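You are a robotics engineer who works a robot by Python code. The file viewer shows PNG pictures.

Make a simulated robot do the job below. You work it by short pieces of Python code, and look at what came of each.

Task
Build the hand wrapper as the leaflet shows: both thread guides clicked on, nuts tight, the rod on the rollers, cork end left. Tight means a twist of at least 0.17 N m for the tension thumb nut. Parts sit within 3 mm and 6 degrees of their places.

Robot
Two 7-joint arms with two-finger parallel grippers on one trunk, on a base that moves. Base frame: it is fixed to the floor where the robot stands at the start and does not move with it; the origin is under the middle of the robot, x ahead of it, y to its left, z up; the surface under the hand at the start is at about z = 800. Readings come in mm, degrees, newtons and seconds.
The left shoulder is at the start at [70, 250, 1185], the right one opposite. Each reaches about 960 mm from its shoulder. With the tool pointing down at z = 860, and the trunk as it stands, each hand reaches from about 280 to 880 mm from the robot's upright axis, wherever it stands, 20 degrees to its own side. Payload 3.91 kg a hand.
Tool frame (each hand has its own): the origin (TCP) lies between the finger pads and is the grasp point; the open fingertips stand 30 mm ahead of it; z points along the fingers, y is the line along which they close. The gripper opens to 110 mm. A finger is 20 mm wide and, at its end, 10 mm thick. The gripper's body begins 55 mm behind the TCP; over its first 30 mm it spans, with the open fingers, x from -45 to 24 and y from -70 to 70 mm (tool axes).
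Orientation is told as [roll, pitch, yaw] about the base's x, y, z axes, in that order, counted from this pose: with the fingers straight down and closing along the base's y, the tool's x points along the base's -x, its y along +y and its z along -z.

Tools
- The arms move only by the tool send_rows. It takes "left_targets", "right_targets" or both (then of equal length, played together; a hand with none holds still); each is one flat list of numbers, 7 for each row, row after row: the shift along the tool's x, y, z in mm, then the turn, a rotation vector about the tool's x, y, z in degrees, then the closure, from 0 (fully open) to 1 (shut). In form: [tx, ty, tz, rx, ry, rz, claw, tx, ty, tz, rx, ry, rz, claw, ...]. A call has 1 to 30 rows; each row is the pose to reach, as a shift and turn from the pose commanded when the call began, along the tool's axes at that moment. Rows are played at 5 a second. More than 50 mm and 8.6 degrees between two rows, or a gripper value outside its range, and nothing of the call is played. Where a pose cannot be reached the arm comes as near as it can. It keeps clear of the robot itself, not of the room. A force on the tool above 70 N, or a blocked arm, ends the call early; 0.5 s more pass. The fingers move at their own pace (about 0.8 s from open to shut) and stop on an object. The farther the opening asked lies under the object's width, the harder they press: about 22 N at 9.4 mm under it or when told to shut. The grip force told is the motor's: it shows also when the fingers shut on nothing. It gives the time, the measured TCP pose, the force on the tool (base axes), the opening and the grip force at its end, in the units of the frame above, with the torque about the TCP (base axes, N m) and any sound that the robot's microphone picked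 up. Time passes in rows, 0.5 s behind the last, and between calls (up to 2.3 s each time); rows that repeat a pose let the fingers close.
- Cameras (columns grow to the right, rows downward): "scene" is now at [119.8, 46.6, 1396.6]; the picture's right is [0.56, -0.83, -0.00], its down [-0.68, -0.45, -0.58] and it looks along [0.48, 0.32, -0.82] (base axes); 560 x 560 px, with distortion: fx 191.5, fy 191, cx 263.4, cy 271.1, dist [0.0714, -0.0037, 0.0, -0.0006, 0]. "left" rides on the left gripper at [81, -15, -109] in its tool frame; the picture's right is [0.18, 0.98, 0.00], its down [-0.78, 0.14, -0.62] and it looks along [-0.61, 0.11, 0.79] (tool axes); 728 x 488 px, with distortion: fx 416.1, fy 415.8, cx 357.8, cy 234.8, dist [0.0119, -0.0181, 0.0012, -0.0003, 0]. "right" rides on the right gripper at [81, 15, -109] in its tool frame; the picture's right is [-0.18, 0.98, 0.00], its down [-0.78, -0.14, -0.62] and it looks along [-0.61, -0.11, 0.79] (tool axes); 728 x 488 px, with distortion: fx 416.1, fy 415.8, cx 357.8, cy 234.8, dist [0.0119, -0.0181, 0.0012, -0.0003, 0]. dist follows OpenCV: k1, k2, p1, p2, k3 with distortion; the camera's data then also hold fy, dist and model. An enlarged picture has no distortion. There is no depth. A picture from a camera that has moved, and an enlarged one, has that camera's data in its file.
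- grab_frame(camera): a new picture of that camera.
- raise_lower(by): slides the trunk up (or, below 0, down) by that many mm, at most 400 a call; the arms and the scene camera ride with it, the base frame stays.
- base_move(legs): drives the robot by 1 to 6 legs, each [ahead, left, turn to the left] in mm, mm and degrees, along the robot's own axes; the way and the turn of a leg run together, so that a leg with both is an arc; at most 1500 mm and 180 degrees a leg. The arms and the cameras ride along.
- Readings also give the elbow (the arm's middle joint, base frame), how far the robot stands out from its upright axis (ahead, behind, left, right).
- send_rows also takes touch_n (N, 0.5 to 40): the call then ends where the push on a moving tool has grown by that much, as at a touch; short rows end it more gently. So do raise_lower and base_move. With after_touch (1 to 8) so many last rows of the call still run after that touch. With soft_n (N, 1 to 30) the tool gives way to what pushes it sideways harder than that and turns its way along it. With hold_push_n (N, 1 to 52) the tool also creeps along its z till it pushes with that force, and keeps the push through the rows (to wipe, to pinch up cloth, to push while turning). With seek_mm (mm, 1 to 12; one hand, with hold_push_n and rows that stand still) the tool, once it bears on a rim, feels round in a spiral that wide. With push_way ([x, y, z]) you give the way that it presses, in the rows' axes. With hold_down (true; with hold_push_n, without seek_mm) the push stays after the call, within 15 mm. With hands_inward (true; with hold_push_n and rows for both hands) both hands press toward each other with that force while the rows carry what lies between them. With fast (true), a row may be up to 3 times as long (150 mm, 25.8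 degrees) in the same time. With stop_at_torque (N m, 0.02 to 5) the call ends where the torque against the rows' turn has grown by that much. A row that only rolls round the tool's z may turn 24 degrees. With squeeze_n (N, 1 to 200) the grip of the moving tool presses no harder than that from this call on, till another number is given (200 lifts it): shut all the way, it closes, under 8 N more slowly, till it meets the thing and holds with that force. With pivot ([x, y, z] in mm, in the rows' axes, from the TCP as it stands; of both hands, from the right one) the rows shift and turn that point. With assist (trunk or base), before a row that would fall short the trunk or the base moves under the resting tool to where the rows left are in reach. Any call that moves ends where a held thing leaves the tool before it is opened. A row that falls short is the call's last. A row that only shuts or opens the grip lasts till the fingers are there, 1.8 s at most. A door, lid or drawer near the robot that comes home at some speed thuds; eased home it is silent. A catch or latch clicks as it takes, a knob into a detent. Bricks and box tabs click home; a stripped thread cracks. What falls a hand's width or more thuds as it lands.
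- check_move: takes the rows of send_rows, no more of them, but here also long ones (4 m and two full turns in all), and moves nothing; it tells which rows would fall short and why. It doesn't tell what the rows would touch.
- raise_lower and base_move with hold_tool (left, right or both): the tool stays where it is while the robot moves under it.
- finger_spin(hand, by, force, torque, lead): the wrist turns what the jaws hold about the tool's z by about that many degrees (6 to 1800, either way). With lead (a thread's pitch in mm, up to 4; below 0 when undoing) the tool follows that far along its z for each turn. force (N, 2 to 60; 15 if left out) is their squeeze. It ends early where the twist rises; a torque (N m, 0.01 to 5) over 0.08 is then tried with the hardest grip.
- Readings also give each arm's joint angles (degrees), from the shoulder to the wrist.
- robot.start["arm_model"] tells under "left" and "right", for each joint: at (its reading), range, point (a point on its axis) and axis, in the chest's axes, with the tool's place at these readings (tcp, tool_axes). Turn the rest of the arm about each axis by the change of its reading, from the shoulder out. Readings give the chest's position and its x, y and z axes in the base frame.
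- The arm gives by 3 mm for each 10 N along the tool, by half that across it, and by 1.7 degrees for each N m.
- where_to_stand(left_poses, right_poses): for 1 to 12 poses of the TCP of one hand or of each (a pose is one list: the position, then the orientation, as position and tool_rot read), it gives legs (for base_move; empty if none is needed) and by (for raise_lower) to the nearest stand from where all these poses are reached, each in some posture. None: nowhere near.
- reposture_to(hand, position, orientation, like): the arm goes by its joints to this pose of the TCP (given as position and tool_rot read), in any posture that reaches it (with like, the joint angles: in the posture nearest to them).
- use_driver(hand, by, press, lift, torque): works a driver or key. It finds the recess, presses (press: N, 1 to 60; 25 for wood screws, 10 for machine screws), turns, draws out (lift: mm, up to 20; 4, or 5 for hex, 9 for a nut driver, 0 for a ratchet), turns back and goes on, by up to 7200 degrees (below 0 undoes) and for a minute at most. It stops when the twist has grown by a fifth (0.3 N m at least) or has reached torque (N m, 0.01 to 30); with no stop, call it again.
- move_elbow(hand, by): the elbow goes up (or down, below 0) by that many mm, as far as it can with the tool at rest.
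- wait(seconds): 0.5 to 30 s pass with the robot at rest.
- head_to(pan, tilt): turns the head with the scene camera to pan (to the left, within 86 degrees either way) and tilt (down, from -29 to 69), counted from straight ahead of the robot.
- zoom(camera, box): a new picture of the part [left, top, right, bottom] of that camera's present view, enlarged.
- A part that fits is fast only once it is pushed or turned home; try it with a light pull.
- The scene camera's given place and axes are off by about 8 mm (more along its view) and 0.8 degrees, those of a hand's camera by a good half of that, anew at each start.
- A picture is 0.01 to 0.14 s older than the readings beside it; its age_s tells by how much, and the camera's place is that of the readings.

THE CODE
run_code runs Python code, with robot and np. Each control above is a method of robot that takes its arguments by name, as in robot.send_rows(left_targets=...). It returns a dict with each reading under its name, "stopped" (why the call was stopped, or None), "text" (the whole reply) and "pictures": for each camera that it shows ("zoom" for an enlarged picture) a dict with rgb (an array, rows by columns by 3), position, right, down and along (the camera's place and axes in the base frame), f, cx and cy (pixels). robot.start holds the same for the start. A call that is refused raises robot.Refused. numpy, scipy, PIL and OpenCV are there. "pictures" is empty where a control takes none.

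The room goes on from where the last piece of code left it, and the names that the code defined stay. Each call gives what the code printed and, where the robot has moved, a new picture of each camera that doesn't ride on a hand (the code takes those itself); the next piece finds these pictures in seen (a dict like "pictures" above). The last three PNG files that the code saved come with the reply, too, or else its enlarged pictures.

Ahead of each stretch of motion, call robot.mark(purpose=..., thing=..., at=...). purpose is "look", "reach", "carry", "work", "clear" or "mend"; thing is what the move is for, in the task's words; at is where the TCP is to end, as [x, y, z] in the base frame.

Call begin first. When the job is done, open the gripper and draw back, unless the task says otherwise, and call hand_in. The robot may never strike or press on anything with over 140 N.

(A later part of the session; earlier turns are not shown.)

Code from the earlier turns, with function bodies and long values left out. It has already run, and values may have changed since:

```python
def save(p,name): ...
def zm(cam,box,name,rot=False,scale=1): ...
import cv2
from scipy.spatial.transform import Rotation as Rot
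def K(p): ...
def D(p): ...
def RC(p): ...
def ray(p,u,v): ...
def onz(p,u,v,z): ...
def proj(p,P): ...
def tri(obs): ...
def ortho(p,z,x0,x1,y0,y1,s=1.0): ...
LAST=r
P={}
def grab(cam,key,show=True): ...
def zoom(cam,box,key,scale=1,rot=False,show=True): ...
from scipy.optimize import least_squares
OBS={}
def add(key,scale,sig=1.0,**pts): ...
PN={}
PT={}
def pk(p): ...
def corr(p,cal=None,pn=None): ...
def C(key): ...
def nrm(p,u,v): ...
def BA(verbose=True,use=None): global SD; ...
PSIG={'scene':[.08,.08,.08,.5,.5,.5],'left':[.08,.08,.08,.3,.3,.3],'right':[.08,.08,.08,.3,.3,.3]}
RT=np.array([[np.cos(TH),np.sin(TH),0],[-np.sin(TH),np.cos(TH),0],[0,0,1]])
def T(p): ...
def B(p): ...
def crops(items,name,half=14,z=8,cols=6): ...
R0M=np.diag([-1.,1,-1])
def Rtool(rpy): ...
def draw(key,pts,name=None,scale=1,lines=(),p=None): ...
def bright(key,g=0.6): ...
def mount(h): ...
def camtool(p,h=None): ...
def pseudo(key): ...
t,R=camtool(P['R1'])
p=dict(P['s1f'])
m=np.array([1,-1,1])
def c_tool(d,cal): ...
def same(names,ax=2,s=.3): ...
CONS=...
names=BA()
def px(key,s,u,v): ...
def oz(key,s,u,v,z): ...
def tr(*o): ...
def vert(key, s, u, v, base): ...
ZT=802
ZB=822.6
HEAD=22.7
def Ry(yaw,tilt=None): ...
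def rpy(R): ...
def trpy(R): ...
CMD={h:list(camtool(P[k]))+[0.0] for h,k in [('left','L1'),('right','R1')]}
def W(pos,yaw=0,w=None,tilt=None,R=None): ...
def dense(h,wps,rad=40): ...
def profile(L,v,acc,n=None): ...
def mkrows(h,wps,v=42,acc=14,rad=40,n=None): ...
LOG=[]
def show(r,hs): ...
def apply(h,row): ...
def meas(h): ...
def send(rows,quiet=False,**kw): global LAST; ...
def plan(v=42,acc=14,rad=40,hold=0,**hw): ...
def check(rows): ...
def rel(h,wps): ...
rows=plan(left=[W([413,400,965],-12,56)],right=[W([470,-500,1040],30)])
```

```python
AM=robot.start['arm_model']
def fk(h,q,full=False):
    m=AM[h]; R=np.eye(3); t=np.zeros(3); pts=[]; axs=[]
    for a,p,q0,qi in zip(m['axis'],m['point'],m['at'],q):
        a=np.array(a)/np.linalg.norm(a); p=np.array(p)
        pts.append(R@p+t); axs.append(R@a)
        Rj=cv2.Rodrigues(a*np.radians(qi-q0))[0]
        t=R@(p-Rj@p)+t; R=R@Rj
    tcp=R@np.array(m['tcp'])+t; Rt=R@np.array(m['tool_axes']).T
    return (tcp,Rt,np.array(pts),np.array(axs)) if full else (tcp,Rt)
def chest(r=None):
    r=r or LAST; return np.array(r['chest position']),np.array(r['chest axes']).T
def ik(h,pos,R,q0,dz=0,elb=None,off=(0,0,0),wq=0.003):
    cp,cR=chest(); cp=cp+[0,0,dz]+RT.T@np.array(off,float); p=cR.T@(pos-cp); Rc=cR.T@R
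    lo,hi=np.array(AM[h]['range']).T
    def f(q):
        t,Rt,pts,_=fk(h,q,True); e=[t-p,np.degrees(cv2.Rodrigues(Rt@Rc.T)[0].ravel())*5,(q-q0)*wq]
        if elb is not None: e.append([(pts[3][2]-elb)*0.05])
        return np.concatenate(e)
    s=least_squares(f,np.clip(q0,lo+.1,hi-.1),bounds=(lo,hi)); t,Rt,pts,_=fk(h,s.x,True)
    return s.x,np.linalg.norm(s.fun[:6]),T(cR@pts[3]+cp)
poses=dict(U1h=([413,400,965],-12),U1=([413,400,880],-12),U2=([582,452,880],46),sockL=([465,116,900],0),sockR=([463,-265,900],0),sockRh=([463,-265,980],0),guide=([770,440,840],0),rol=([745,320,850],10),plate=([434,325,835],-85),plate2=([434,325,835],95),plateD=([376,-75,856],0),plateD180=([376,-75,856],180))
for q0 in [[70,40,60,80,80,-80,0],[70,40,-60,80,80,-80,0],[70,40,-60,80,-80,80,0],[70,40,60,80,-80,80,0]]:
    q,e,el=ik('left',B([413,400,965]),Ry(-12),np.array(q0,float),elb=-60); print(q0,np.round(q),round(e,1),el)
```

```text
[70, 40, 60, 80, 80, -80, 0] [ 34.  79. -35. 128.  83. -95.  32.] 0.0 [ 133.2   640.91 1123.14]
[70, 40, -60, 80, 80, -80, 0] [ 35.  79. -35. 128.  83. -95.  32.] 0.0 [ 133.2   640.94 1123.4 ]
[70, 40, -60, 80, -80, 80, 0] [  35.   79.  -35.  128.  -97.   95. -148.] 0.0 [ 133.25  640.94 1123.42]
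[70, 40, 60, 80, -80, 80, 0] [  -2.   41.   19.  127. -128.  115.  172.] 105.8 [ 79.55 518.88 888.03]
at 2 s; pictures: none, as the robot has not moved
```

```python
qn=np.array([45,70,-45,120,83,-95,32.])
for nm,(p,y) in poses.items():
    q,e,el=ik('left',B(p),Ry(y),qn,elb=-40); print(nm,np.round(q),round(e,1),np.round(el))
print()
qr=np.array(LAST['right_joint angles'])
for nm,(p,y) in dict(park=([470,-500,1040],0),park2=([470,-500,1040],-30),blue=([564,-294,850],0),n1=([629,-75,840],0),studR=([376,-130,900],0),studL=([376,-20,900],0),rod=([560,-20,860],90),rod2=([560,-20,860],-90),rod3=([463,-20,950],-90)).items():
    q,e,el=ik('right',B(p),Ry(y),qr,elb=-40); print(nm,np.round(q),round(e,1),np.round(el))
```

```text
U1h [ 46.  81. -48. 128.  84. -92.  32.] 0.0 [ 134.  643. 1143.]
U1 [ 55.  81. -72. 125.  76. -79.  33.] 0.0 [ 142.  642. 1143.]
U2 [ 77.  65. -89.  92.  84. -79.  74.] 0.0 [ 252.  605. 1143.]
sockL [ 83.  37. -97. 119.  79. -82.  83.] 0.0 [ 398.  477. 1142.]
sockR [ 84. -19. -98.  70.  87. -82.  89.] 0.0 [ 440.  101. 1143.]
sockRh [ 83. -19. -85.  72.  82. -95.  90.] 0.0 [ 441.  104. 1143.]
guide [  84.   32. -111.   38.  106.  -71.    4.] 0.0 [ 417.  447. 1142.]
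rol [  84.   33. -102.   58.   94.  -74.   35.] 0.0 [ 414.  452. 1142.]
plate [  77.   68. -102.  123.   72.  -72.  -27.] 0.0 [ 234.  614. 1143.]
plate2 [  77.   68. -102.  123.   72.  -72.  153.] 0.0 [ 233.  614. 1143.]
plateD [  85.    6. -107.  111.   78.  -76.  108.] 0.0 [ 468.  271. 1142.]
plateD180 [  85.    6. -107.  111.   78.  -76.  -72.] 0.0 [ 468.  271. 1142.]

park [  49.   81.  -37.  110.  -92.  103. -154.] 0.0 [ 139. -642. 1145.]
park2 [  49.   81.  -37.  110.  -92.  103. -124.] 0.0 [ 139. -642. 1145.]
blue [  82.   53. -101.  102.  -99.   74. -129.] 0.0 [ 324. -557. 1144.]
n1 [  85.   21. -105.   83.  -93.   72. -118.] 0.0 [ 447. -378. 1143.]
studR [  83.   41. -101.  134. -104.   82.  -86.] 0.0 [ 383. -497. 1143.]
studL [  84.   22. -101.  125. -102.   82.  -76.] 0.0 [ 447. -380. 1143.]
rod [ 108.    7. -135.  103.  -91.   46. -172.] 60.0 [ 454. -285. 1293.]
rod2 [  85.   19. -103.   93.  -96.   76.  -14.] 0.0 [ 452. -362. 1143.]
rod3 [ 84.  23. -90. 113. -96.  90.  -0.] 0.0 [ 443. -390. 1143.]
at 2 s; pictures: none, as the robot has not moved
```

```python
q1,e,el=ik('left',B([413,400,1000]),Ry(-12),qn,elb=-30); print(q1,e,el)
q0=np.array(LAST['left_joint angles']); cp,cR=chest()
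for t in np.linspace(0,1,9):
    tcp,Rt,pts,_=fk('left',q0+(q1-q0)*t,True); print(np.round(T(cR@tcp+cp)),np.round(trpy(cR@Rt)),np.round(T(cR@pts[3]+cp)))
```

```text
[ 54.07  81.85 -50.67 128.09  88.52 -95.78  32.52] 4.062307116778746e-05 [ 136.46  643.95 1153.24]
[ 384.  573. 1147.] [ 0. -0. -0.] [  60.  650. 1175.]
[ 391.  558. 1123.] [-0.  0. -0.] [  64.  650. 1166.]
[ 398.  539. 1100.] [-1.  0. -1.] [  70.  650. 1157.]
[ 405.  517. 1078.] [-1.  0. -2.] [  79.  649. 1150.]
[ 411.  493. 1058.] [-1.  0. -4.] [  89.  648. 1145.]
[ 415.  469. 1041.] [-1. -0. -6.] [ 101.  647. 1142.]
[ 417.  444. 1025.] [-1. -0. -8.] [ 113.  646. 1143.]
[ 416.  420. 1012.] [ -1.  -0. -10.] [ 125.  645. 1146.]
[ 413.  400. 1000.] [ -0.  -0. -12.] [ 136.  644. 1153.]
at 2 s; pictures: none, as the robot has not moved
```

```python
def mark(purpose,thing,at): robot.mark(purpose=purpose,thing=thing,at=[float(x) for x in np.round(B(at),1)])
mark('reach','upright',[413,400,1000])
r=robot.reposture_to(hand='left',position=[float(x) for x in B([413,400,1000])],orientation=[float(x) for x in rpy(Ry(-12))],like=[float(x) for x in q1]); LAST=r
CMD['left']=[B([413,400,1000]),Ry(-12),0.]
show(r,['left']); t,R=meas('left'); print(T(t),trpy(R))
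grab('left','L2')
```

```text
left pos [412.6 400.5 999.9] rot [ -0.2  -0.1 -12.2] cmd [ 413.  400. 1000.] F [-0.5 -0.6 -0.6] M [-0.02 -0.04 -0.03] w 110.2 0.1 J [ 56  83 -53 129  89 -95  33] elb [ 136  646 1156]
t 7.1 stopped: None chest z 1181.7 {}
[ 414.05  398.74 1000.39] [ -0.26  -0.18 -12.2 ]
at 7 s; pictures: scene, L2.png
```

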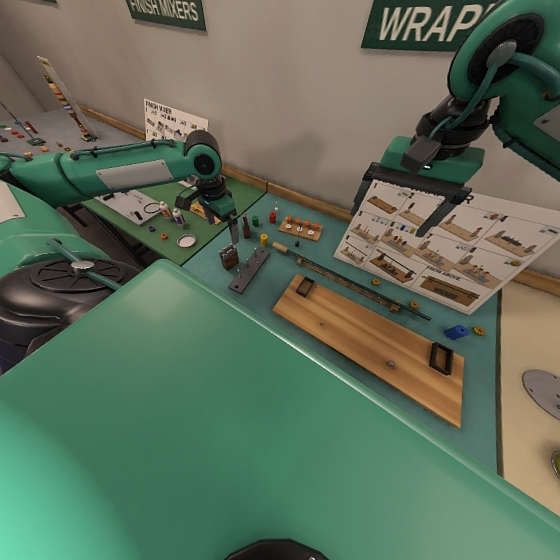

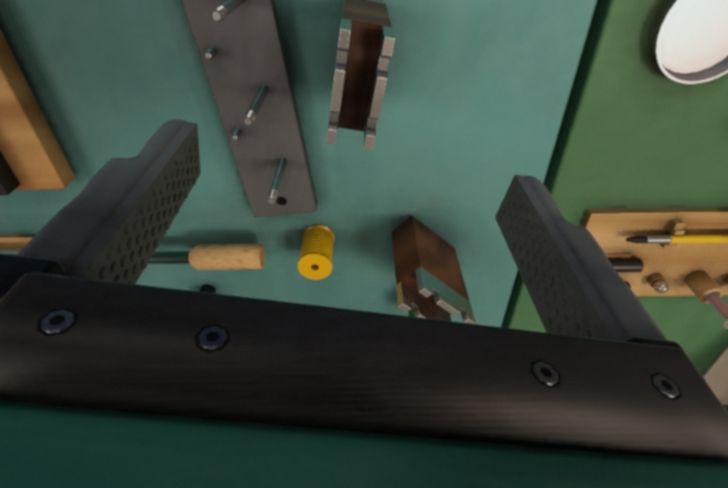

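```python
zoom('left',[270,0,450,160],'l2a',1.5)
zoom('left',[170,0,400,290],'l2b',1.5)
print(P['l2a']['position'],P['l2b']['position'],P['L2']['position'])
print(LAST['text'])
```

```text
[ 143.  537. 1109.] [ 143.  537. 1109.] [ 143.  537. 1109.]
clock: 7.1
left_position: [218.1, 566.8, 999.9]
left_tool_rot: [-0.2, -0.1, 10.5]
left_ft_force: [-0.2, -0.7, -0.6]
left_wrist_torque: [0.0, -0.04, -0.03]
left_grip_width: 110.2
left_grip_force: 0.1
left_joint angles: [56.4, 82.7, -52.6, 128.9, 89.3, -95.3, 32.7]
left_elbow: [-132.2, 686.4, 1156.4]
right_position: [447.1, 246.5, 1150.6]
right_tool_rot: [0.0, 0.0, 22.6]
right_ft_force: [0.6, 0.5, 0.2]
right_wrist_torque: [0.0, -0.01, 0.01]
right_grip_width: 110.0
right_grip_force: 0.0
right_joint angles: [92.5, 13.9, -68.5, 99.8, -83.6, 111.3, -92.4]
right_elbow: [541.6, -81.6, 1209.0]
trunk travel left (down, up): [-620.0, 320.0]
robot x, y, heading: [-7.9, 38.1, 22.6]
stands out: [547.0, 290.0, 723.0, 396.0]
chest position: [-4.9, 43.7, 1181.7]
chest axes: [[0.9232, 0.3844, -0.0033], [-0.3844, 0.9232, -0.0016], [0.0024, 0.0027, 1.0]]
head pan, tilt: [33.8, 54.4]
at 7 s; pictures: l2a.png, l2b.png
```

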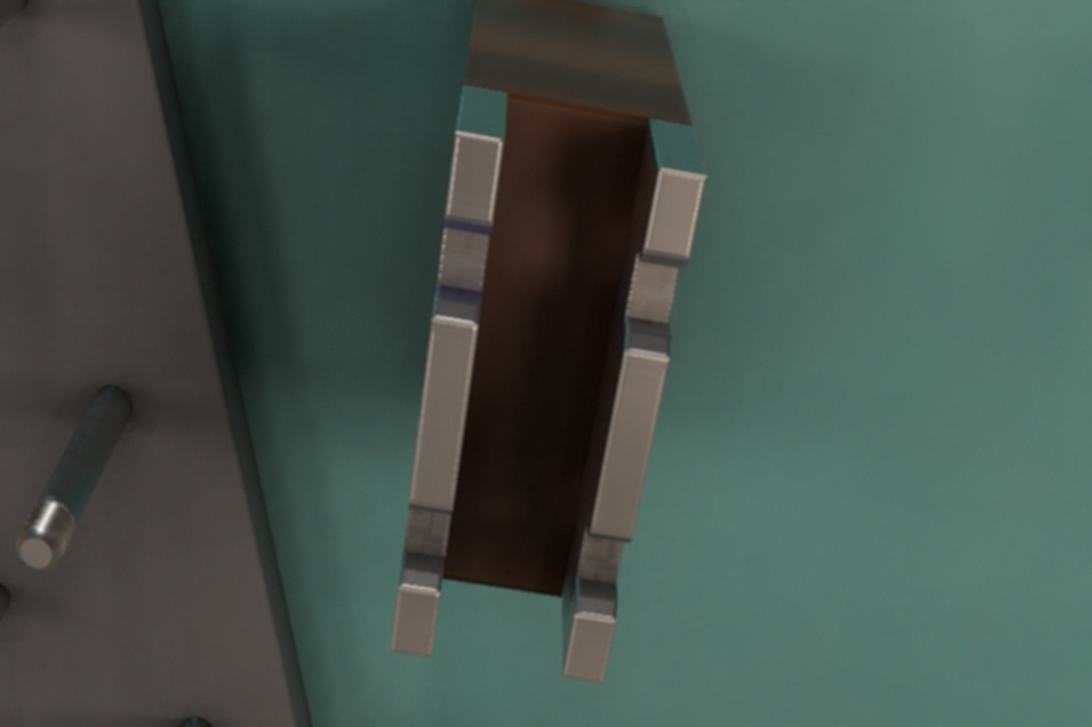

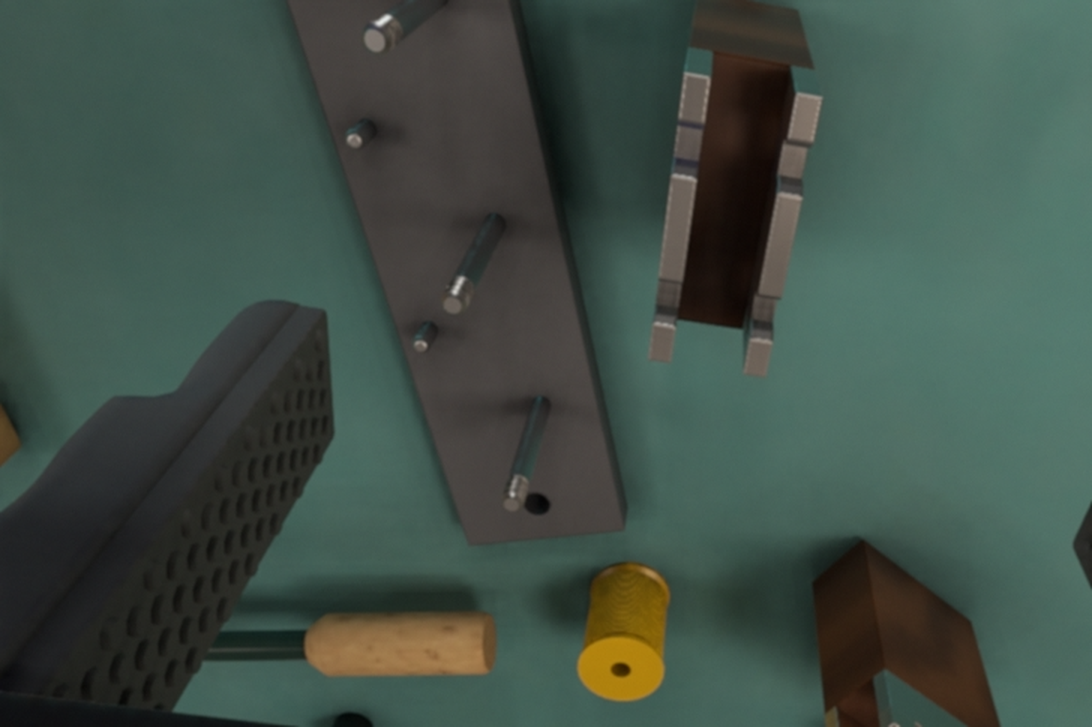

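```python
add('l2b',1.5,1,stA=(374,40),stB=(452,304),stC=(511,503),pinAB=(353,141),pinBC=(420,345),hS=(537,503),plFR=(470,545),plFL=(624,530),yel=(621,670),U2nl=(862,538),U2nr=(812,582))
add('l2a',1.5,1.2,stB=(36,552),U1pFR=(415,621),U1pFL=(589,648),U1pNR=(475,178),U1pNL=(676,214),U1mR=(444,413),U1mL=(629,446))
add('s1a',2,0.7,stA=(369,770),pinAB=(503,822),U1pFR=(333,525),U1pFL=(291,491),U1mR=(274,571),U1mL=(233,537),U1pNR=(208,613),U1pNL=(166,577),U2nl=(442,434),U2nr=(508,425))
add('l1a',1.5,1.2,U1pFR=(392,224),U1pFL=(515,270),U1mR=(397,80),U1mL=(527,130),pinBC=(189,225),stC=(257,440))
add('l1b',1.5,1.2,U2nl=(547,60))
CONS+=[same(['U1pFR','U1pFL','U1pNR','U1pNL']),same(['pinAB','pinBC'])]
PSIG['left']=PSIG['right']=[.08,.08,.08,.6,.6,.6]
names=BA()
for n in names:
    if n[0]!='T': print(n,T(PT[n]),SD[n])
for k in ['L0','L1','L2','R0','R1']: print(k,PN[pk(P[k])])
```

```text
scene [-0.12 -0.24  0.33 -3.93  8.35  0.34] 0.0001 +- [0.17 0.19 0.12 1.88 1.62 1.7 ]
left [-0.22  0.03  0.27  0.02  0.56  9.89] 0.0002 +- [0.16 0.12 0.09 0.61 0.8  1.26]
right [ 0.03 -0.3  -0.26  5.66  0.97  0.95] -0.0 +- [0.18 0.14 0.1  0.69 0.87 1.28]
rms 0.43 pose noise rms [0.02 0.03 0.02 0.14 0.12 0.09]
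hS [526.88 330.96 813.91] [1.2  0.96 1.69]
stB [434.23 333.68 870.04] [1.02 0.81 1.55]
stC [489.83 338.26 870.15] [1.1  0.87 1.55]
pinBC [464.18 309.18 826.57] [1.12 0.88 1.65]
plFR [542.66 305.53 813.7 ] [1.23 0.96 1.7 ]
plFL [538.54 358.68 813.75] [1.22 1.   1.69]
yel [576.29 356.13 842.26] [1.2  1.01 1.67]
red [711.2  400.14 842.42] [1.49 1.24 1.7 ]
grn [652.97 452.56 842.36] [1.36 1.22 1.69]
w1 [703.64 314.53 822.12] [1.52 1.27 1.91]
w2 [712.88 265.32 822.02] [1.57 1.2  1.91]
w3 [721.6  215.79 822.05] [1.65 1.14 1.92]
n1 [628.77 -74.57 812.71] [1.68 1.14 1.95]
n2 [ 605.84 -193.97  812.74] [1.83 1.17 1.96]
n3 [ 615.42 -350.03  812.7 ] [2.15 1.61 1.97]
blu [ 564.85 -293.83  842.38] [1.7  1.37 1.69]
bFR [ 500.85 -313.93  822.89] [1.82 1.5  2.15]
stA [378.52 329.15 870.13] [0.99 0.81 1.55]
pinAB [408.38 304.59 826.54] [1.07 0.86 1.66]
U2nl [553.35 440.42 802.32] [1.36 1.17 1.87]
U2nr [572.25 423.14 801.15] [1.63 1.56 2.36]
U1pFR [434.69 383.78 893.24] [1.02 0.83 1.53]
U1pFL [438.96 404.21 893.18] [1.02 0.85 1.53]
U1pNR [386.35 393.48 893.2 ] [0.97 0.81 1.54]
U1pNL [390.56 414.04 893.12] [0.98 0.84 1.55]
U1mR [410.68 388.54 892.05] [1.   0.82 1.57]
U1mL [415.31 408.97 891.26] [1.   0.84 1.57]
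L0 [ 0.   -0.   -0.01 -0.09 -0.05 -0.02]
L1 [ 0.02  0.04 -0.01 -0.01  0.22  0.13]
L2 [-0.01 -0.01 -0.01  0.11 -0.24 -0.16]
R0 [-0.01  0.04 -0.01  0.22 -0.   -0.03]
R1 [-0.01 -0.05  0.03 -0.24  0.09  0.04]
at 7 s; pictures: none, as the robot has not moved
```

```python
def err(h): 
    t,R=meas(h); return T(t)-T(CMD[h][0])
e=err('left'); print(e)
rows=plan(left=[W([411.8,399.9,950],-11.3,56),W([411.8,399.9,880],-11.3,56)],right=[W([510,-490,1090],-10)])
print(len(rows['left']),check(rows))
```

```text
[ 1.05 -1.26  0.39]
15 every row is in reach
at 7 s; pictures: scene
```

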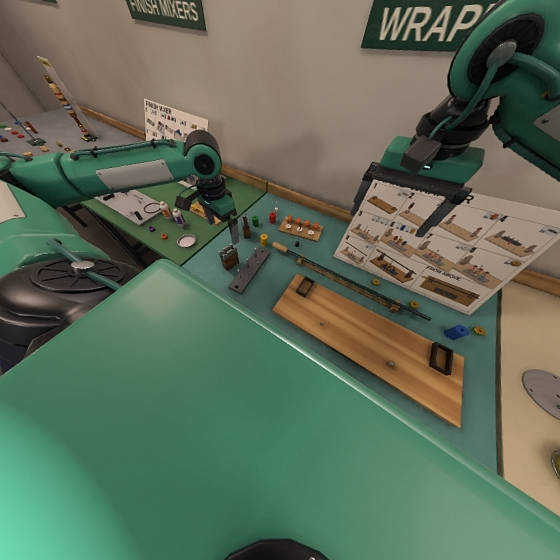

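```python
mark('reach','upright',[412,400,880])
r=send(rows)
grab('left','L3'); zoom('left',[200,0,560,300],'l3a',1.5)
```

```text
left pos [411.1 399.3 880.1] rot [  0.2  -0.1 -11.5] cmd [411.8 399.9 880. ] F [ 0.3 -0.3  0.3] M [ 0.04  0.   -0.03] w 56.0 0.0 J [ 44  81 -61 126  75 -81  33] elb [ 135  641 1136]
right pos [ 507.3 -489.5 1091.3] rot [ -0.1  -0.1 -10.2] cmd [ 510. -490. 1090.] F [-0.2  0.2  0.3] M [ 0.    0.03 -0.02] w 110.0 0.0 J [  94   78  -80  104  -86  103 -143] elb [ 172 -637 1198]
t 11.1 stopped: None chest z 1187.2 {"left joints allow a turn about the tool's z of": [200.0, -140.0], "right joints allow a turn about the tool's z of": [310.0, -30.0]}
  camTCP [412.2 398.4 880.8] [  0.22   0.07 -11.48]
  camTCP [ 506.8 -488.7 1092.1] [ 0.   -0.21 -9.98]
at 11 s; pictures: scene, L3.png, l3a.png
```

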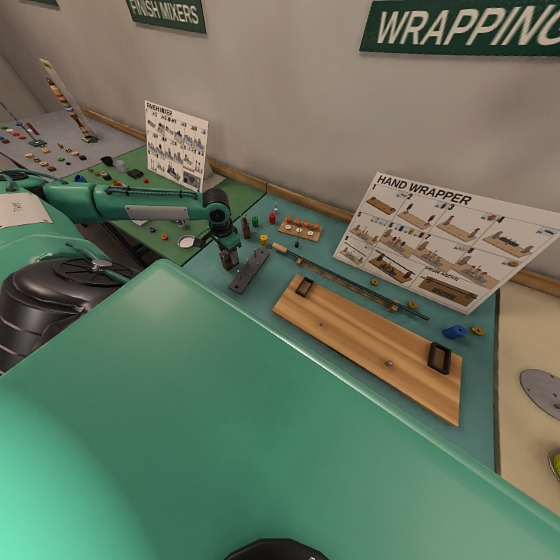

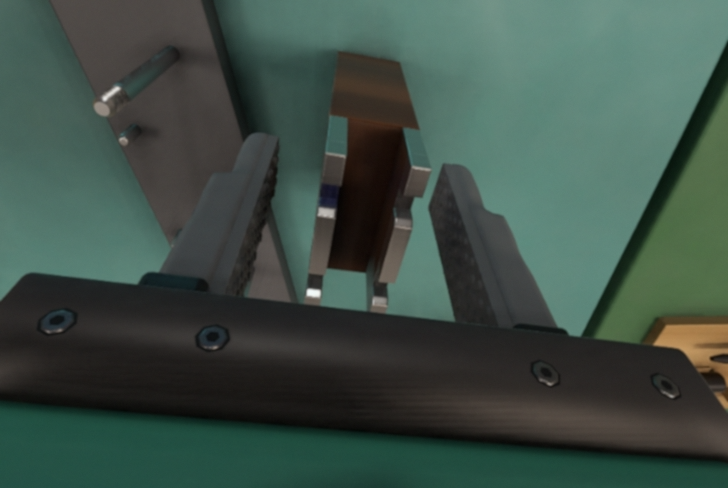

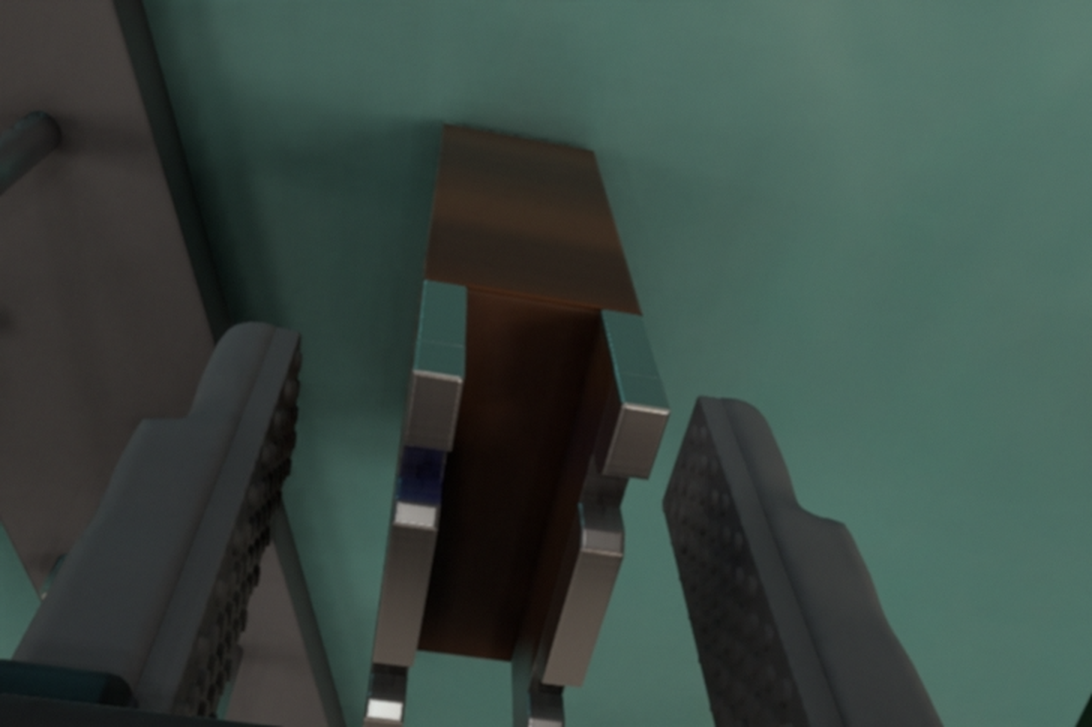

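```python
add('l3a',1.5,1.5,U1pNR=(432,412),U1pNL=(636,443),U1nr=(444,125),U1nl=(594,151))
add('L3',1,0.5,stB=(101,108),pinBC=(123,141))
add('l2a',1.5,1.5,U1nl=(662,17))
add('s1a',2,1,U1nr=(251,796),U1nl=(205,752))
CONS+=[same(['U1nr','U1nl','U2nl','U2nr'])]
names=BA()
for n in ['U1pNR','U1pNL','U1pFR','U1pFL','U1nr','U1nl','stB']: print(n,T(PT[n]),SD[n])
def toolpose(key):
    p=P[key]; q=corr(p,cal=np.zeros(7)); return camtool(q)
t,R=toolpose('L3'); print(T(t))
for n in ['U1pNR','U1pNL','U1pFR','U1pFL','U1nr','U1nl']: print(n,R.T@(PT[n]-t))
```

```text
scene [-0.34 -0.31  0.42 -3.64  6.53 -0.4 ] 0.0001 +- [0.17 0.19 0.12 1.88 1.62 1.69]
left [-0.03 -0.05  0.19  0.09  1.12 10.23] -0.0004 +- [0.16 0.12 0.09 0.61 0.8  1.26]
right [ 0.25 -0.37 -0.3   5.67  1.44  0.91] -0.0002 +- [0.19 0.14 0.1  0.7  0.87 1.28]
rms 7.79 pose noise rms [0.06 1.65 7.5  0.29 0.9  5.23]
  out l1a stB [-2.57 -1.18]
  out l1a pinBC [ 1.85 -2.31]
  out l2a stB [-3.04 -0.87]
  out l2a U1pNR [4.11 1.19]
  out l3a U1pNR [ -2.   -47.27]
  out l3a U1nl [42.47 -0.45]
  out L3 stB [13.5  89.34]
  out L3 pinBC [-1.74  4.68]
  out s1a U1nr [30.54 -8.1 ]
U1pNR [385.28 393.53 894.33] [0.99 0.83 1.56]
U1pNL [389.25 413.58 894.34] [1.   0.86 1.57]
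U1pFR [433.01 382.98 894.46] [1.04 0.83 1.55]
U1pFL [437.28 403.33 894.39] [1.04 0.85 1.55]
U1nr [397.36 378.93 803.77] [1.42 1.12 1.86]
U1nl [386.15 415.77 803.85] [1.15 0.99 1.85]
stB [432.11 332.47 871.64] [1.04 0.83 1.57]
[422.81 410.13 868.62]
U1pNR [ 39.9  -13.88 -23.67]
U1pNL [ 32.35   4.81 -27.02]
U1pFR [ -5.11 -32.67 -20.38]
U1pFL [-13.01 -13.73 -23.71]
U1nr [ 30.77 -14.18  68.4 ]
U1nl [35.08 23.47 61.56]
at 11 s; pictures: none, as the robot has not moved
```

```python
del OBS[('L3','stB')],OBS[('L3','pinBC')]
add('L3',1,0.5,stA=(101,108),pinAB=(123,141))
PN.clear()
names=BA()
for n in ['U1pNR','U1pNL','U1pFR','U1pFL','U1nr','U1nl','stB']: print(n,T(PT[n]),SD[n])
t,R=toolpose('L3'); print(T(t),PN[pk(P['L3'])])
for n in ['U1pNR','U1pNL','U1pFR','U1pFL','U1nr','U1nl']: print(n,R.T@(PT[n]-t))
```

```text
scene [-0.11 -0.28  0.31 -3.54  8.49  0.16] 0.0001 +- [0.15 0.18 0.12 1.82 1.47 1.66]
left [-0.24  0.01  0.26  0.14  0.49  9.85] 0.0002 +- [0.14 0.11 0.09 0.6  0.76 1.26]
right [ 0.02 -0.29 -0.27  5.61  0.94  0.85] -0.0001 +- [0.17 0.14 0.1  0.68 0.85 1.28]
rms 0.43 pose noise rms [0.02 0.03 0.02 0.15 0.13 0.08]
U1pNR [386.31 393.39 893.33] [0.91 0.72 1.4 ]
U1pNL [390.52 413.96 893.24] [0.91 0.75 1.4 ]
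U1pFR [434.61 383.74 893.33] [0.95 0.74 1.39]
U1pFL [438.88 404.16 893.28] [0.95 0.76 1.39]
U1nr [382.45 392.03 802.71] [1.02 0.86 1.63]
U1nl [387.41 417.19 802.7 ] [0.98 0.85 1.63]
stB [434.18 333.63 870.07] [0.94 0.72 1.41]
[412.28 398.61 880.85] [-0.01 -0.01 -0.02  0.23  0.12 -0.  ]
U1pNR [ 24.42 -10.23 -12.49]
U1pNL [ 24.39  10.77 -12.33]
U1pFR [-24.84 -10.08 -12.55]
U1pFL [-24.95  10.78 -12.42]
U1nr [ 27.85 -12.66  78.12]
U1nl [27.99 12.98 78.22]
at 11 s; pictures: none, as the robot has not moved
```

```python
def grip(h,w,n=1,**kw):
    c=float(np.clip(1-w/110,0,1)); return send({h:np.array([[0,0,0,0,0,0,c]]*n)},**kw)
r=grip('left',0)
assert 20<r['left_grip_width']<27
rows=plan(left=[W([411.8,399.9,985],-11.3),W([464.7,116.5,975],-0.2),W([464.7,116.5,945],-0.2)],rad=[60,30])
c=check(rows); print(len(rows['left']),c)
assert 'every row' in c
mark('carry','upright',[465,116,901])
r=send(rows)
grab('left','L4'); zoom('left',[230,0,500,200],'l4a',1.5)
```

```text
left pos [412.  401.6 879.2] rot [  0.1   0.  -11.5] cmd [411.8 399.9 880. ] F [-0.3 -0.2  0.9] M [-0.02 -0.03  0.02] w 26.0 21.9 J [ 44  81 -61 126  75 -81  33] elb [ 138  640 1134]
t 11.9 stopped: None chest z 1187.2 {"left joints allow a turn about the tool's z of": [200.0, -140.0]}
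  camTCP [412.  399.2 880.4] [  0.12   0.09 -11.55]
12 every row is in reach
left pos [464.7 117.1 944. ] rot [ 0.1  0.  -0.4] cmd [464.7 116.5 945. ] F [-0.1 -0.5 -1. ] M [ 0.02  0.   -0.02] w 26.0 22.1 J [  70   37  -75  121   78 -100   80] elb [ 383  478 1076]
t 15.4 stopped: None chest z 1181.2 {"left joints allow a turn about the tool's z of": [250.0, -90.0]}
  camTCP [466.5 116.6 945.4] [ 0.17 -0.06 -0.38]
at 15 s; pictures: scene, L4.png, l4a.png
```

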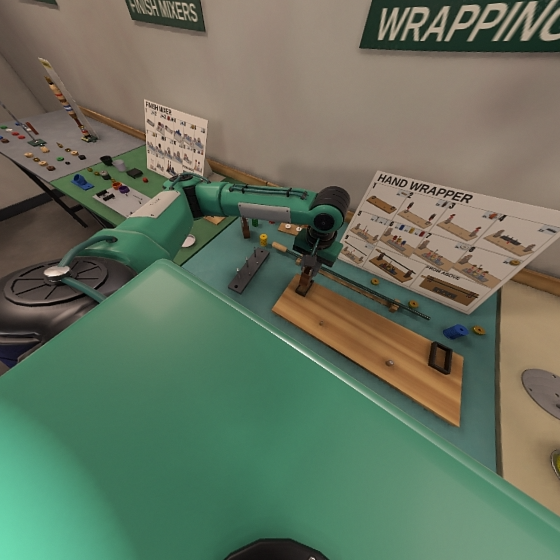

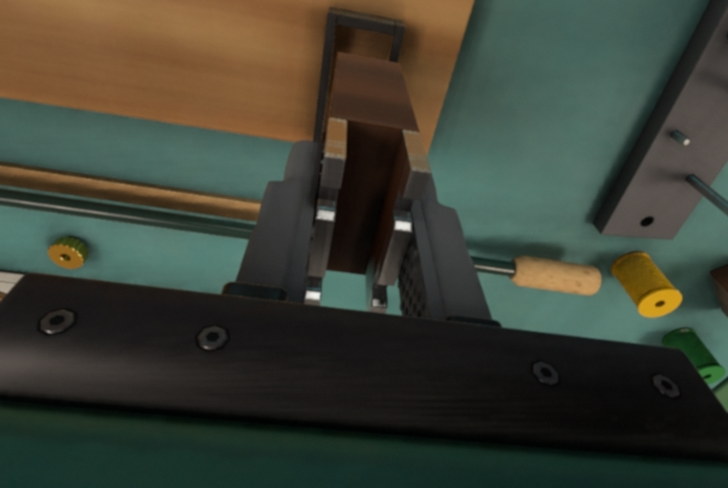

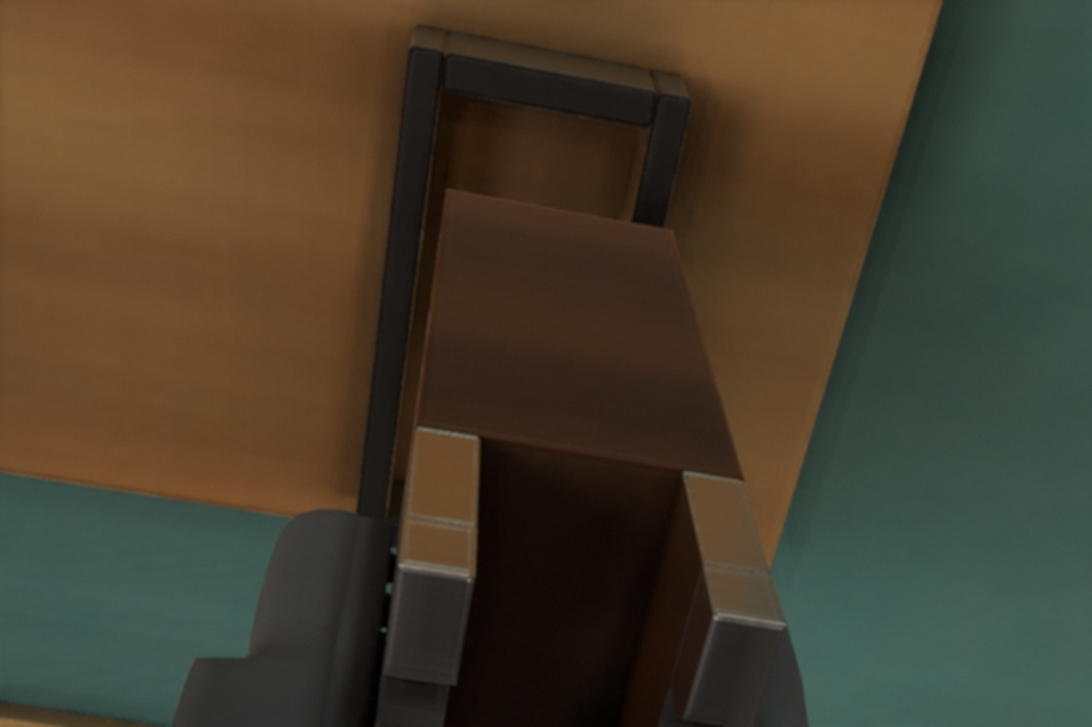

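```python
add('l4a',1.5,1.5,sLNL=(691,97),sLNR=(410,49),sLNLb=(684,74),sLNRb=(414,25))
add('s1d',2,0.8,sLNL=(370,362),sLNR=(486,425),sLNLb=(365,388),sLNRb=(478,449))
add('L4',1,0.5,n1=(66,257),yel=(659,303),hS=(647,221),pinBC=(687,142),grn=(707,377))
CONS+=[same(['sLNL','sLNR']),same(['sLNLb','sLNRb','bFR','bFL','bNL'])]
PSIG['left']=PSIG['right']=[.08,.08,.08,.5,.5,.5]
names=BA()
for n in ['sLNL','sLNR','sLNLb','sLNRb']: print(n,T(PT[n]),SD[n])
t,R=toolpose('L4'); print(T(t),trpy(R),PN[pk(P['L4'])])
def intool(key,s,u,v,z):
    t,R=toolpose(key); p,uu,vv=px(key,s,u,v); d=R.T@ray(p,uu,vv); o=R.T@(p['position']-t); return o+d*(z-o[2])/d[2]
def t2T(key,q):
    t,R=toolpose(key); return T(t+R@np.array(q))
a,b=intool('l4a',1.5,447,188,78.1),intool('l4a',1.5,673,229,78.1); print(a,b,t2T('L4',a),t2T('L4',b))
zs=PT['sLNL'][2]
print(oz('l4a',1.5,443,91,zs),oz('l4a',1.5,650,126,zs),oz('l4a',1.5,388,510,zs),oz('l4a',1.5,360,510,zs), oz('l4a',1.5,0,473,822.7),oz('l4a',1.5,290,516,822.7))
```

```text
scene [-0.13 -0.39  0.28 -2.37  8.37  0.11] -0.0 +- [0.14 0.16 0.11 1.57 1.38 1.61]
left [-0.18 -0.03  0.24  0.26  0.58  9.94] 0.0003 +- [0.12 0.09 0.08 0.5  0.69 1.2 ]
right [ 0.04 -0.25 -0.29  5.63  1.    0.92] -0.0001 +- [0.15 0.13 0.1  0.59 0.78 1.22]
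rms 0.44 pose noise rms [0.02 0.04 0.03 0.12 0.12 0.08]
sLNL [430.38 133.09 837.63] [0.89 0.7  1.8 ]
sLNR [430.82  97.48 837.58] [0.92 0.63 1.79]
sLNLb [430.33 133.18 823.68] [0.87 0.69 1.62]
sLNRb [430.58  97.26 823.69] [0.89 0.64 1.62]
[466.31 116.56 945.28] [ 0.13 -0.03 -0.42] [ 0.04 -0.05  0.01  0.11 -0.15  0.01]
[ 27.71 -12.85  78.1 ] [27.84 13.14 78.1 ] [438.55 104.09 867.13] [438.6  130.08 867.19]
[434.89 102.08 837.63] [434.5  128.65 837.63] [492.59 101.8  837.63] [493.29  97.69 837.63] [503.67  40.95 822.7 ] [503.42  86.33 822.7 ]
at 15 s; pictures: none, as the robot has not moved
```

```python
print(oz('l2a',1.5,457,133,893.3),oz('l2a',1.5,391,653,893.3),oz('l2a',1.5,706,175,893.3),oz('l2a',1.5,603,682,893.3))
print(oz('s1d',2,484,194,zs),oz('s1d',2,593,250,zs),oz('s1e',2,558,686,zs),oz('s1e',2,695,758,zs),oz('s1e',2,594,491,zs),oz('s1e',2,722,555,zs))
def cT(h): return T(CMD[h][0])
def cyaw(h): return trpy(CMD[h][1])[2]
def zsync(h,r):
    t,R=meas(h); z=0.7*(t[2]-0.4)+0.3*r[h+'_position'][2]; CMD[h][0]=np.array([CMD[h][0][0],CMD[h][0][1],z])
def down(h,xy,z1,z2,yaw=None,touch=5,step=5,R=None,**kw):
    # to xy at z1, then straight down to z2, ending at a touch
    R=R if R is not None else (CMD[h][1] if yaw is None else Ry(yaw))
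    rows=plan(v=step,acc=step,rad=3,**{h:[W([xy[0],xy[1],z1],R=R),W([xy[0],xy[1],z2],R=R)]})
    r=send(rows,touch_n=touch,**kw)
    if r['stopped']: zsync(h,r)
    return r
c=cT('left')
r=down('left',c[:2]+[-2.1,-1.65],930,899,yaw=0.3)
grab('left','L5')
```

```text
[382.   391.75 893.3 ] [438.61 380.28 893.3 ] [386.84 416.92 893.3 ] [443.31 405.56 893.3 ]
[498.43 132.16 837.63] [498.19  97.45 837.63] [ 429.15 -247.18  837.63] [ 429.89 -282.71  837.63] [ 496.88 -247.61  837.63] [ 497.19 -282.79  837.63]
left pos [463.2 115.5 902.4] rot [0.1 0.2 0.1] cmd [462.6 114.8 899. ] F [-1.2 -0.2 -1. ] M [-0.    0.04 -0.03] w 26.0 21.9 J [ 66  37 -78 120  72 -97  80] elb [ 379  477 1056]
t 18.1 stopped: stopped in row 10 (left hand): the force on the tool changed by as much as was asked; the commanded pose now lies on the row's line, as far along as the tool got chest z 1181.2 {"left joints allow a turn about the tool's z of": [250.0, -100.0], 'stopped in row 10 (left hand)': "the force on the tool changed by as much as was asked; the commanded pose now lies on the row's line, as far along as the tool got"}
  camTCP [463.4 114.  903.2] [0.13 0.15 0.06]
at 18 s; pictures: scene, L5.png
```

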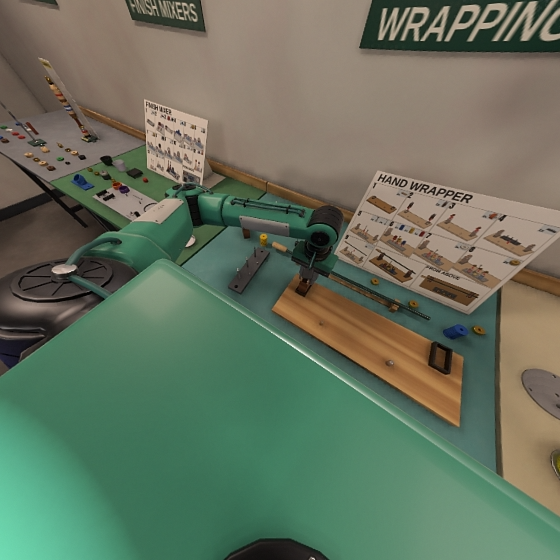

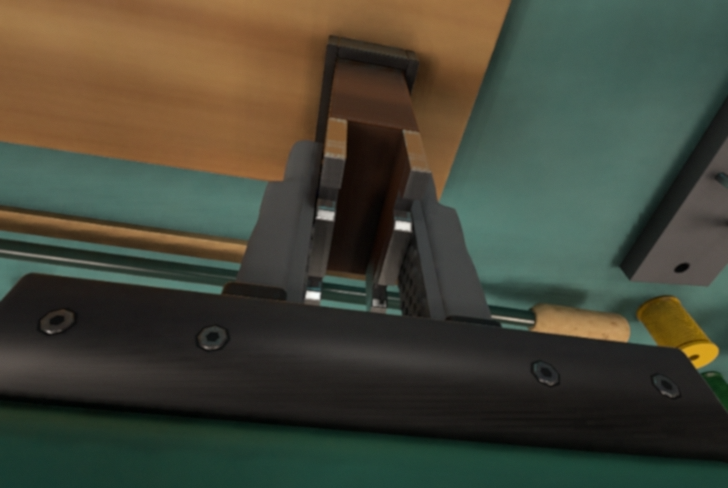

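```python
zoom('left',[290,10,450,130],'l5a',1.5)
zoom('scene',[270,255,335,320],'s5a',1.5)
```

```text
at 18 s; pictures: l5a.png, s5a.png
```

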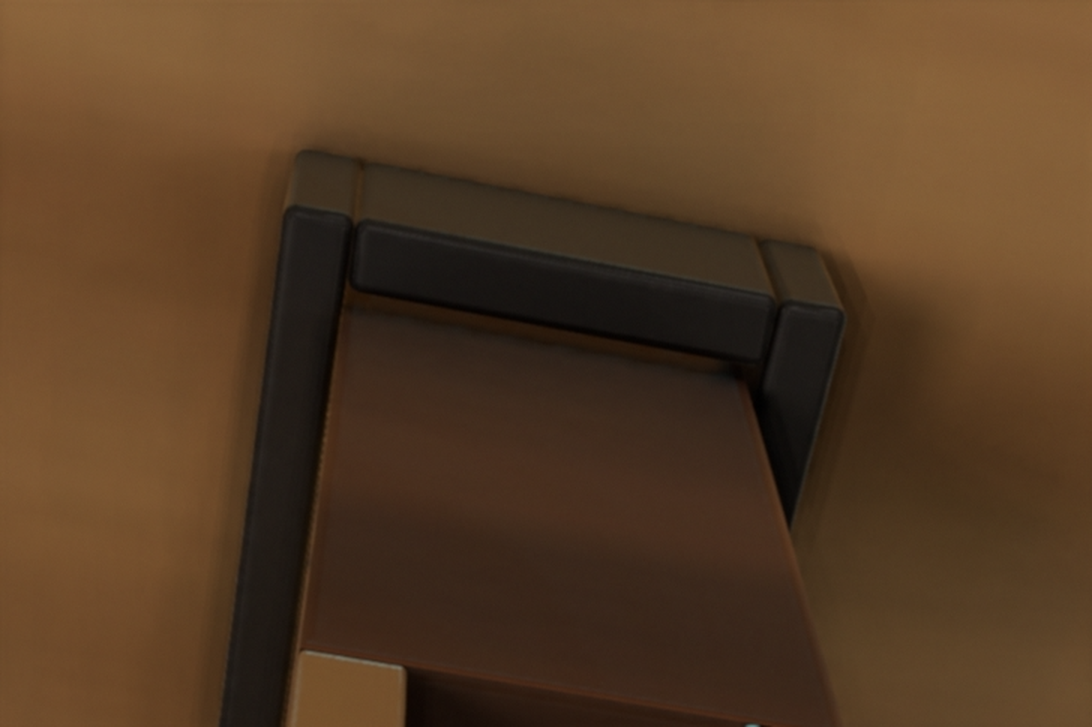

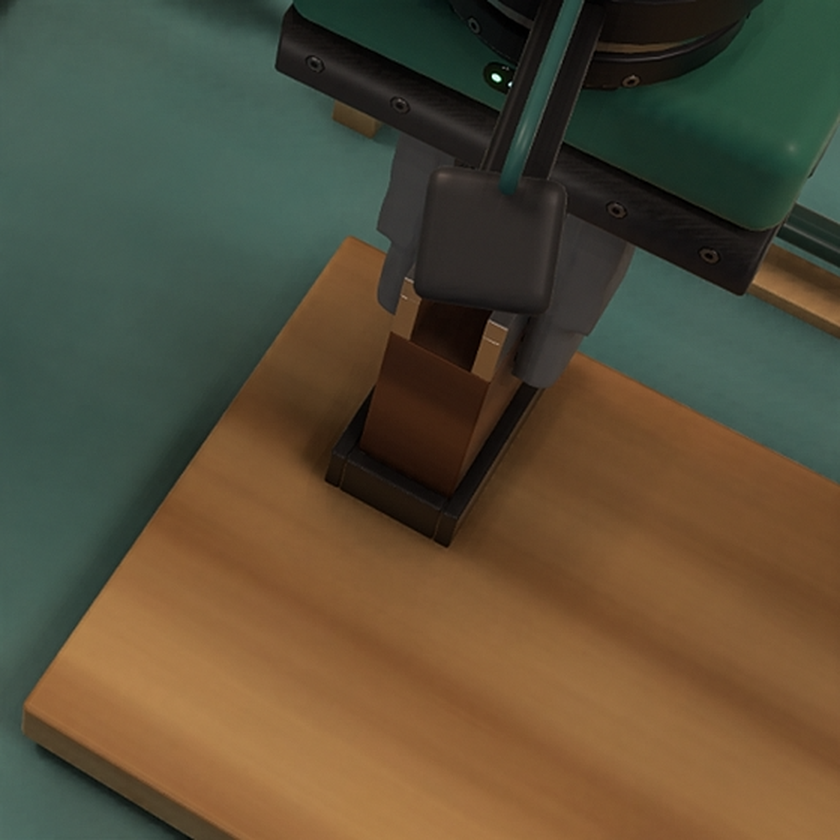

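```python
add('l5a',1.5,2,sLNL=(846,311),sLNR=(286,206),sLNLb=(820,247),sLNRb=(297,149))
add('L5',1,0.5,hS=(682,267))
add('s5a',1.5,1,sLNLb=(325,481),sLNRb=(448,546))
def release(h,w,**kw):
    mark('clear',kw.get('thing','part'),cT(h)); return grip(h,w)
release('left',52,thing='upright')
c=cT('left')
rows=plan(left=[W([c[0],c[1],985],0),W([582.4,453,985],46.3),W([582.4,453,955],46.3)],rad=[35,30])
k=check(rows); print(len(rows['left']),k); assert 'every row' in k
mark('reach','upright',[582,453,880])
r=send(rows)
grab('left','L6'); zoom('left',[250,0,480,200],'l6a',1.5)
```

```text
left pos [461.5 116.2 902.7] rot [0.2 0.2 0.1] cmd [462.6 114.8 902.7] F [ 0.3 -1.1 -0.4] M [-0.04  0.01  0.  ] w 52.0 0.2 J [ 66  37 -78 120  73 -97  80] elb [ 374  477 1052]
t 18.9 stopped: None chest z 1181.2 {"left joints allow a turn about the tool's z of": [250.0, -100.0]}
  camTCP [463.5 114.6 903.9] [0.15 0.19 0.  ]
13 every row is in reach
left pos [583.1 454.5 953.6] rot [ 0.2  0.  46.4] cmd [582.4 453.  955. ] F [-0.2 -0.  -0.3] M [0.   0.01 0.02] w 52.0 0.1 J [ 72  66 -71  95  83 -92  74] elb [ 243  605 1133]
t 22.4 stopped: None chest z 1182.2 {"left joints allow a turn about the tool's z of": [240.0, -100.0]}
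  camTCP [585.4 453.7 955.5] [ 0.11 -0.19 46.36]
at 22 s; pictures: scene, L6.png, l6a.png
```

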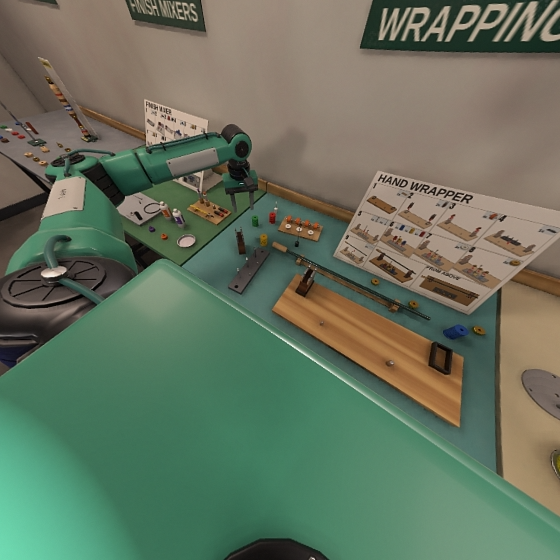

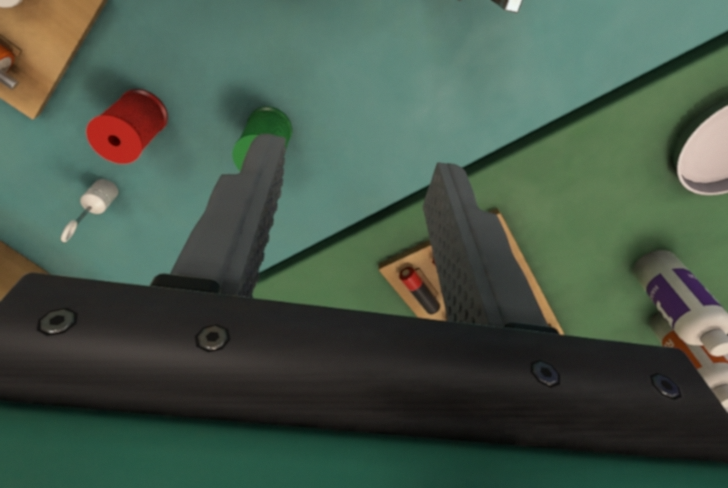

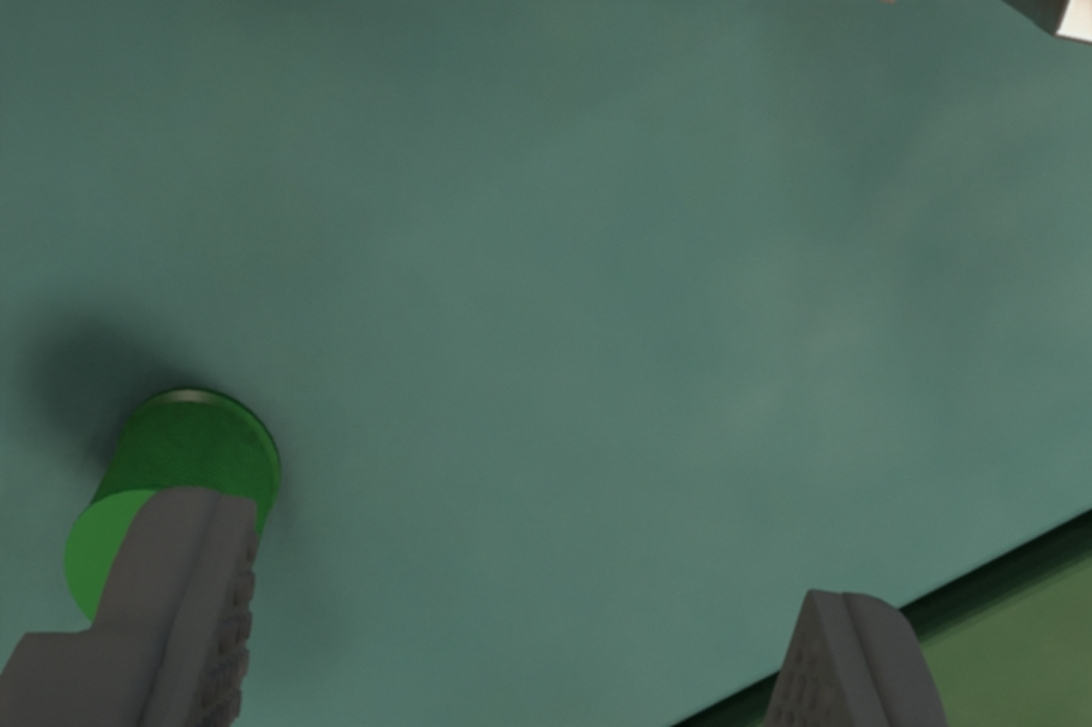

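```python
zoom('scene',[205,190,305,290],'s6a',2)
print(LAST['text'])
```

```text
clock: 22.4
left_position: [354.5, 682.4, 953.6]
left_tool_rot: [0.2, 0.0, 69.1]
left_ft_force: [-0.2, -0.1, -0.3]
left_wrist_torque: [0.0, 0.01, 0.02]
left_grip_width: 52.0
left_grip_force: 0.1
left_joint angles: [71.7, 66.1, -71.2, 95.2, 82.6, -92.5, 74.0]
left_elbow: [-17.6, 690.2, 1133.3]
right_position: [649.0, -217.1, 1091.9]
right_tool_rot: [-0.1, -0.1, 12.5]
right_ft_force: [-0.1, -0.3, -0.7]
right_wrist_torque: [-0.02, -0.01, 0.05]
right_grip_width: 110.0
right_grip_force: 0.0
right_joint angles: [98.1, 77.7, -84.3, 104.4, -85.1, 102.5, -142.7]
right_elbow: [397.1, -481.3, 1197.8]
left joints allow a turn about the tool's z of: [240.0, -100.0]
trunk travel left (down, up): [-618.0, 322.0]
robot x, y, heading: [-7.9, 38.1, 22.6]
stands out: [640.0, 290.0, 684.0, 707.0]
chest position: [-4.4, 39.7, 1182.2]
chest axes: [[0.9232, 0.3844, -0.0032], [-0.3844, 0.9232, 0.0002], [0.0031, 0.0011, 1.0]]
head pan, tilt: [33.8, 54.4]
at 22 s; pictures: s6a.png
```

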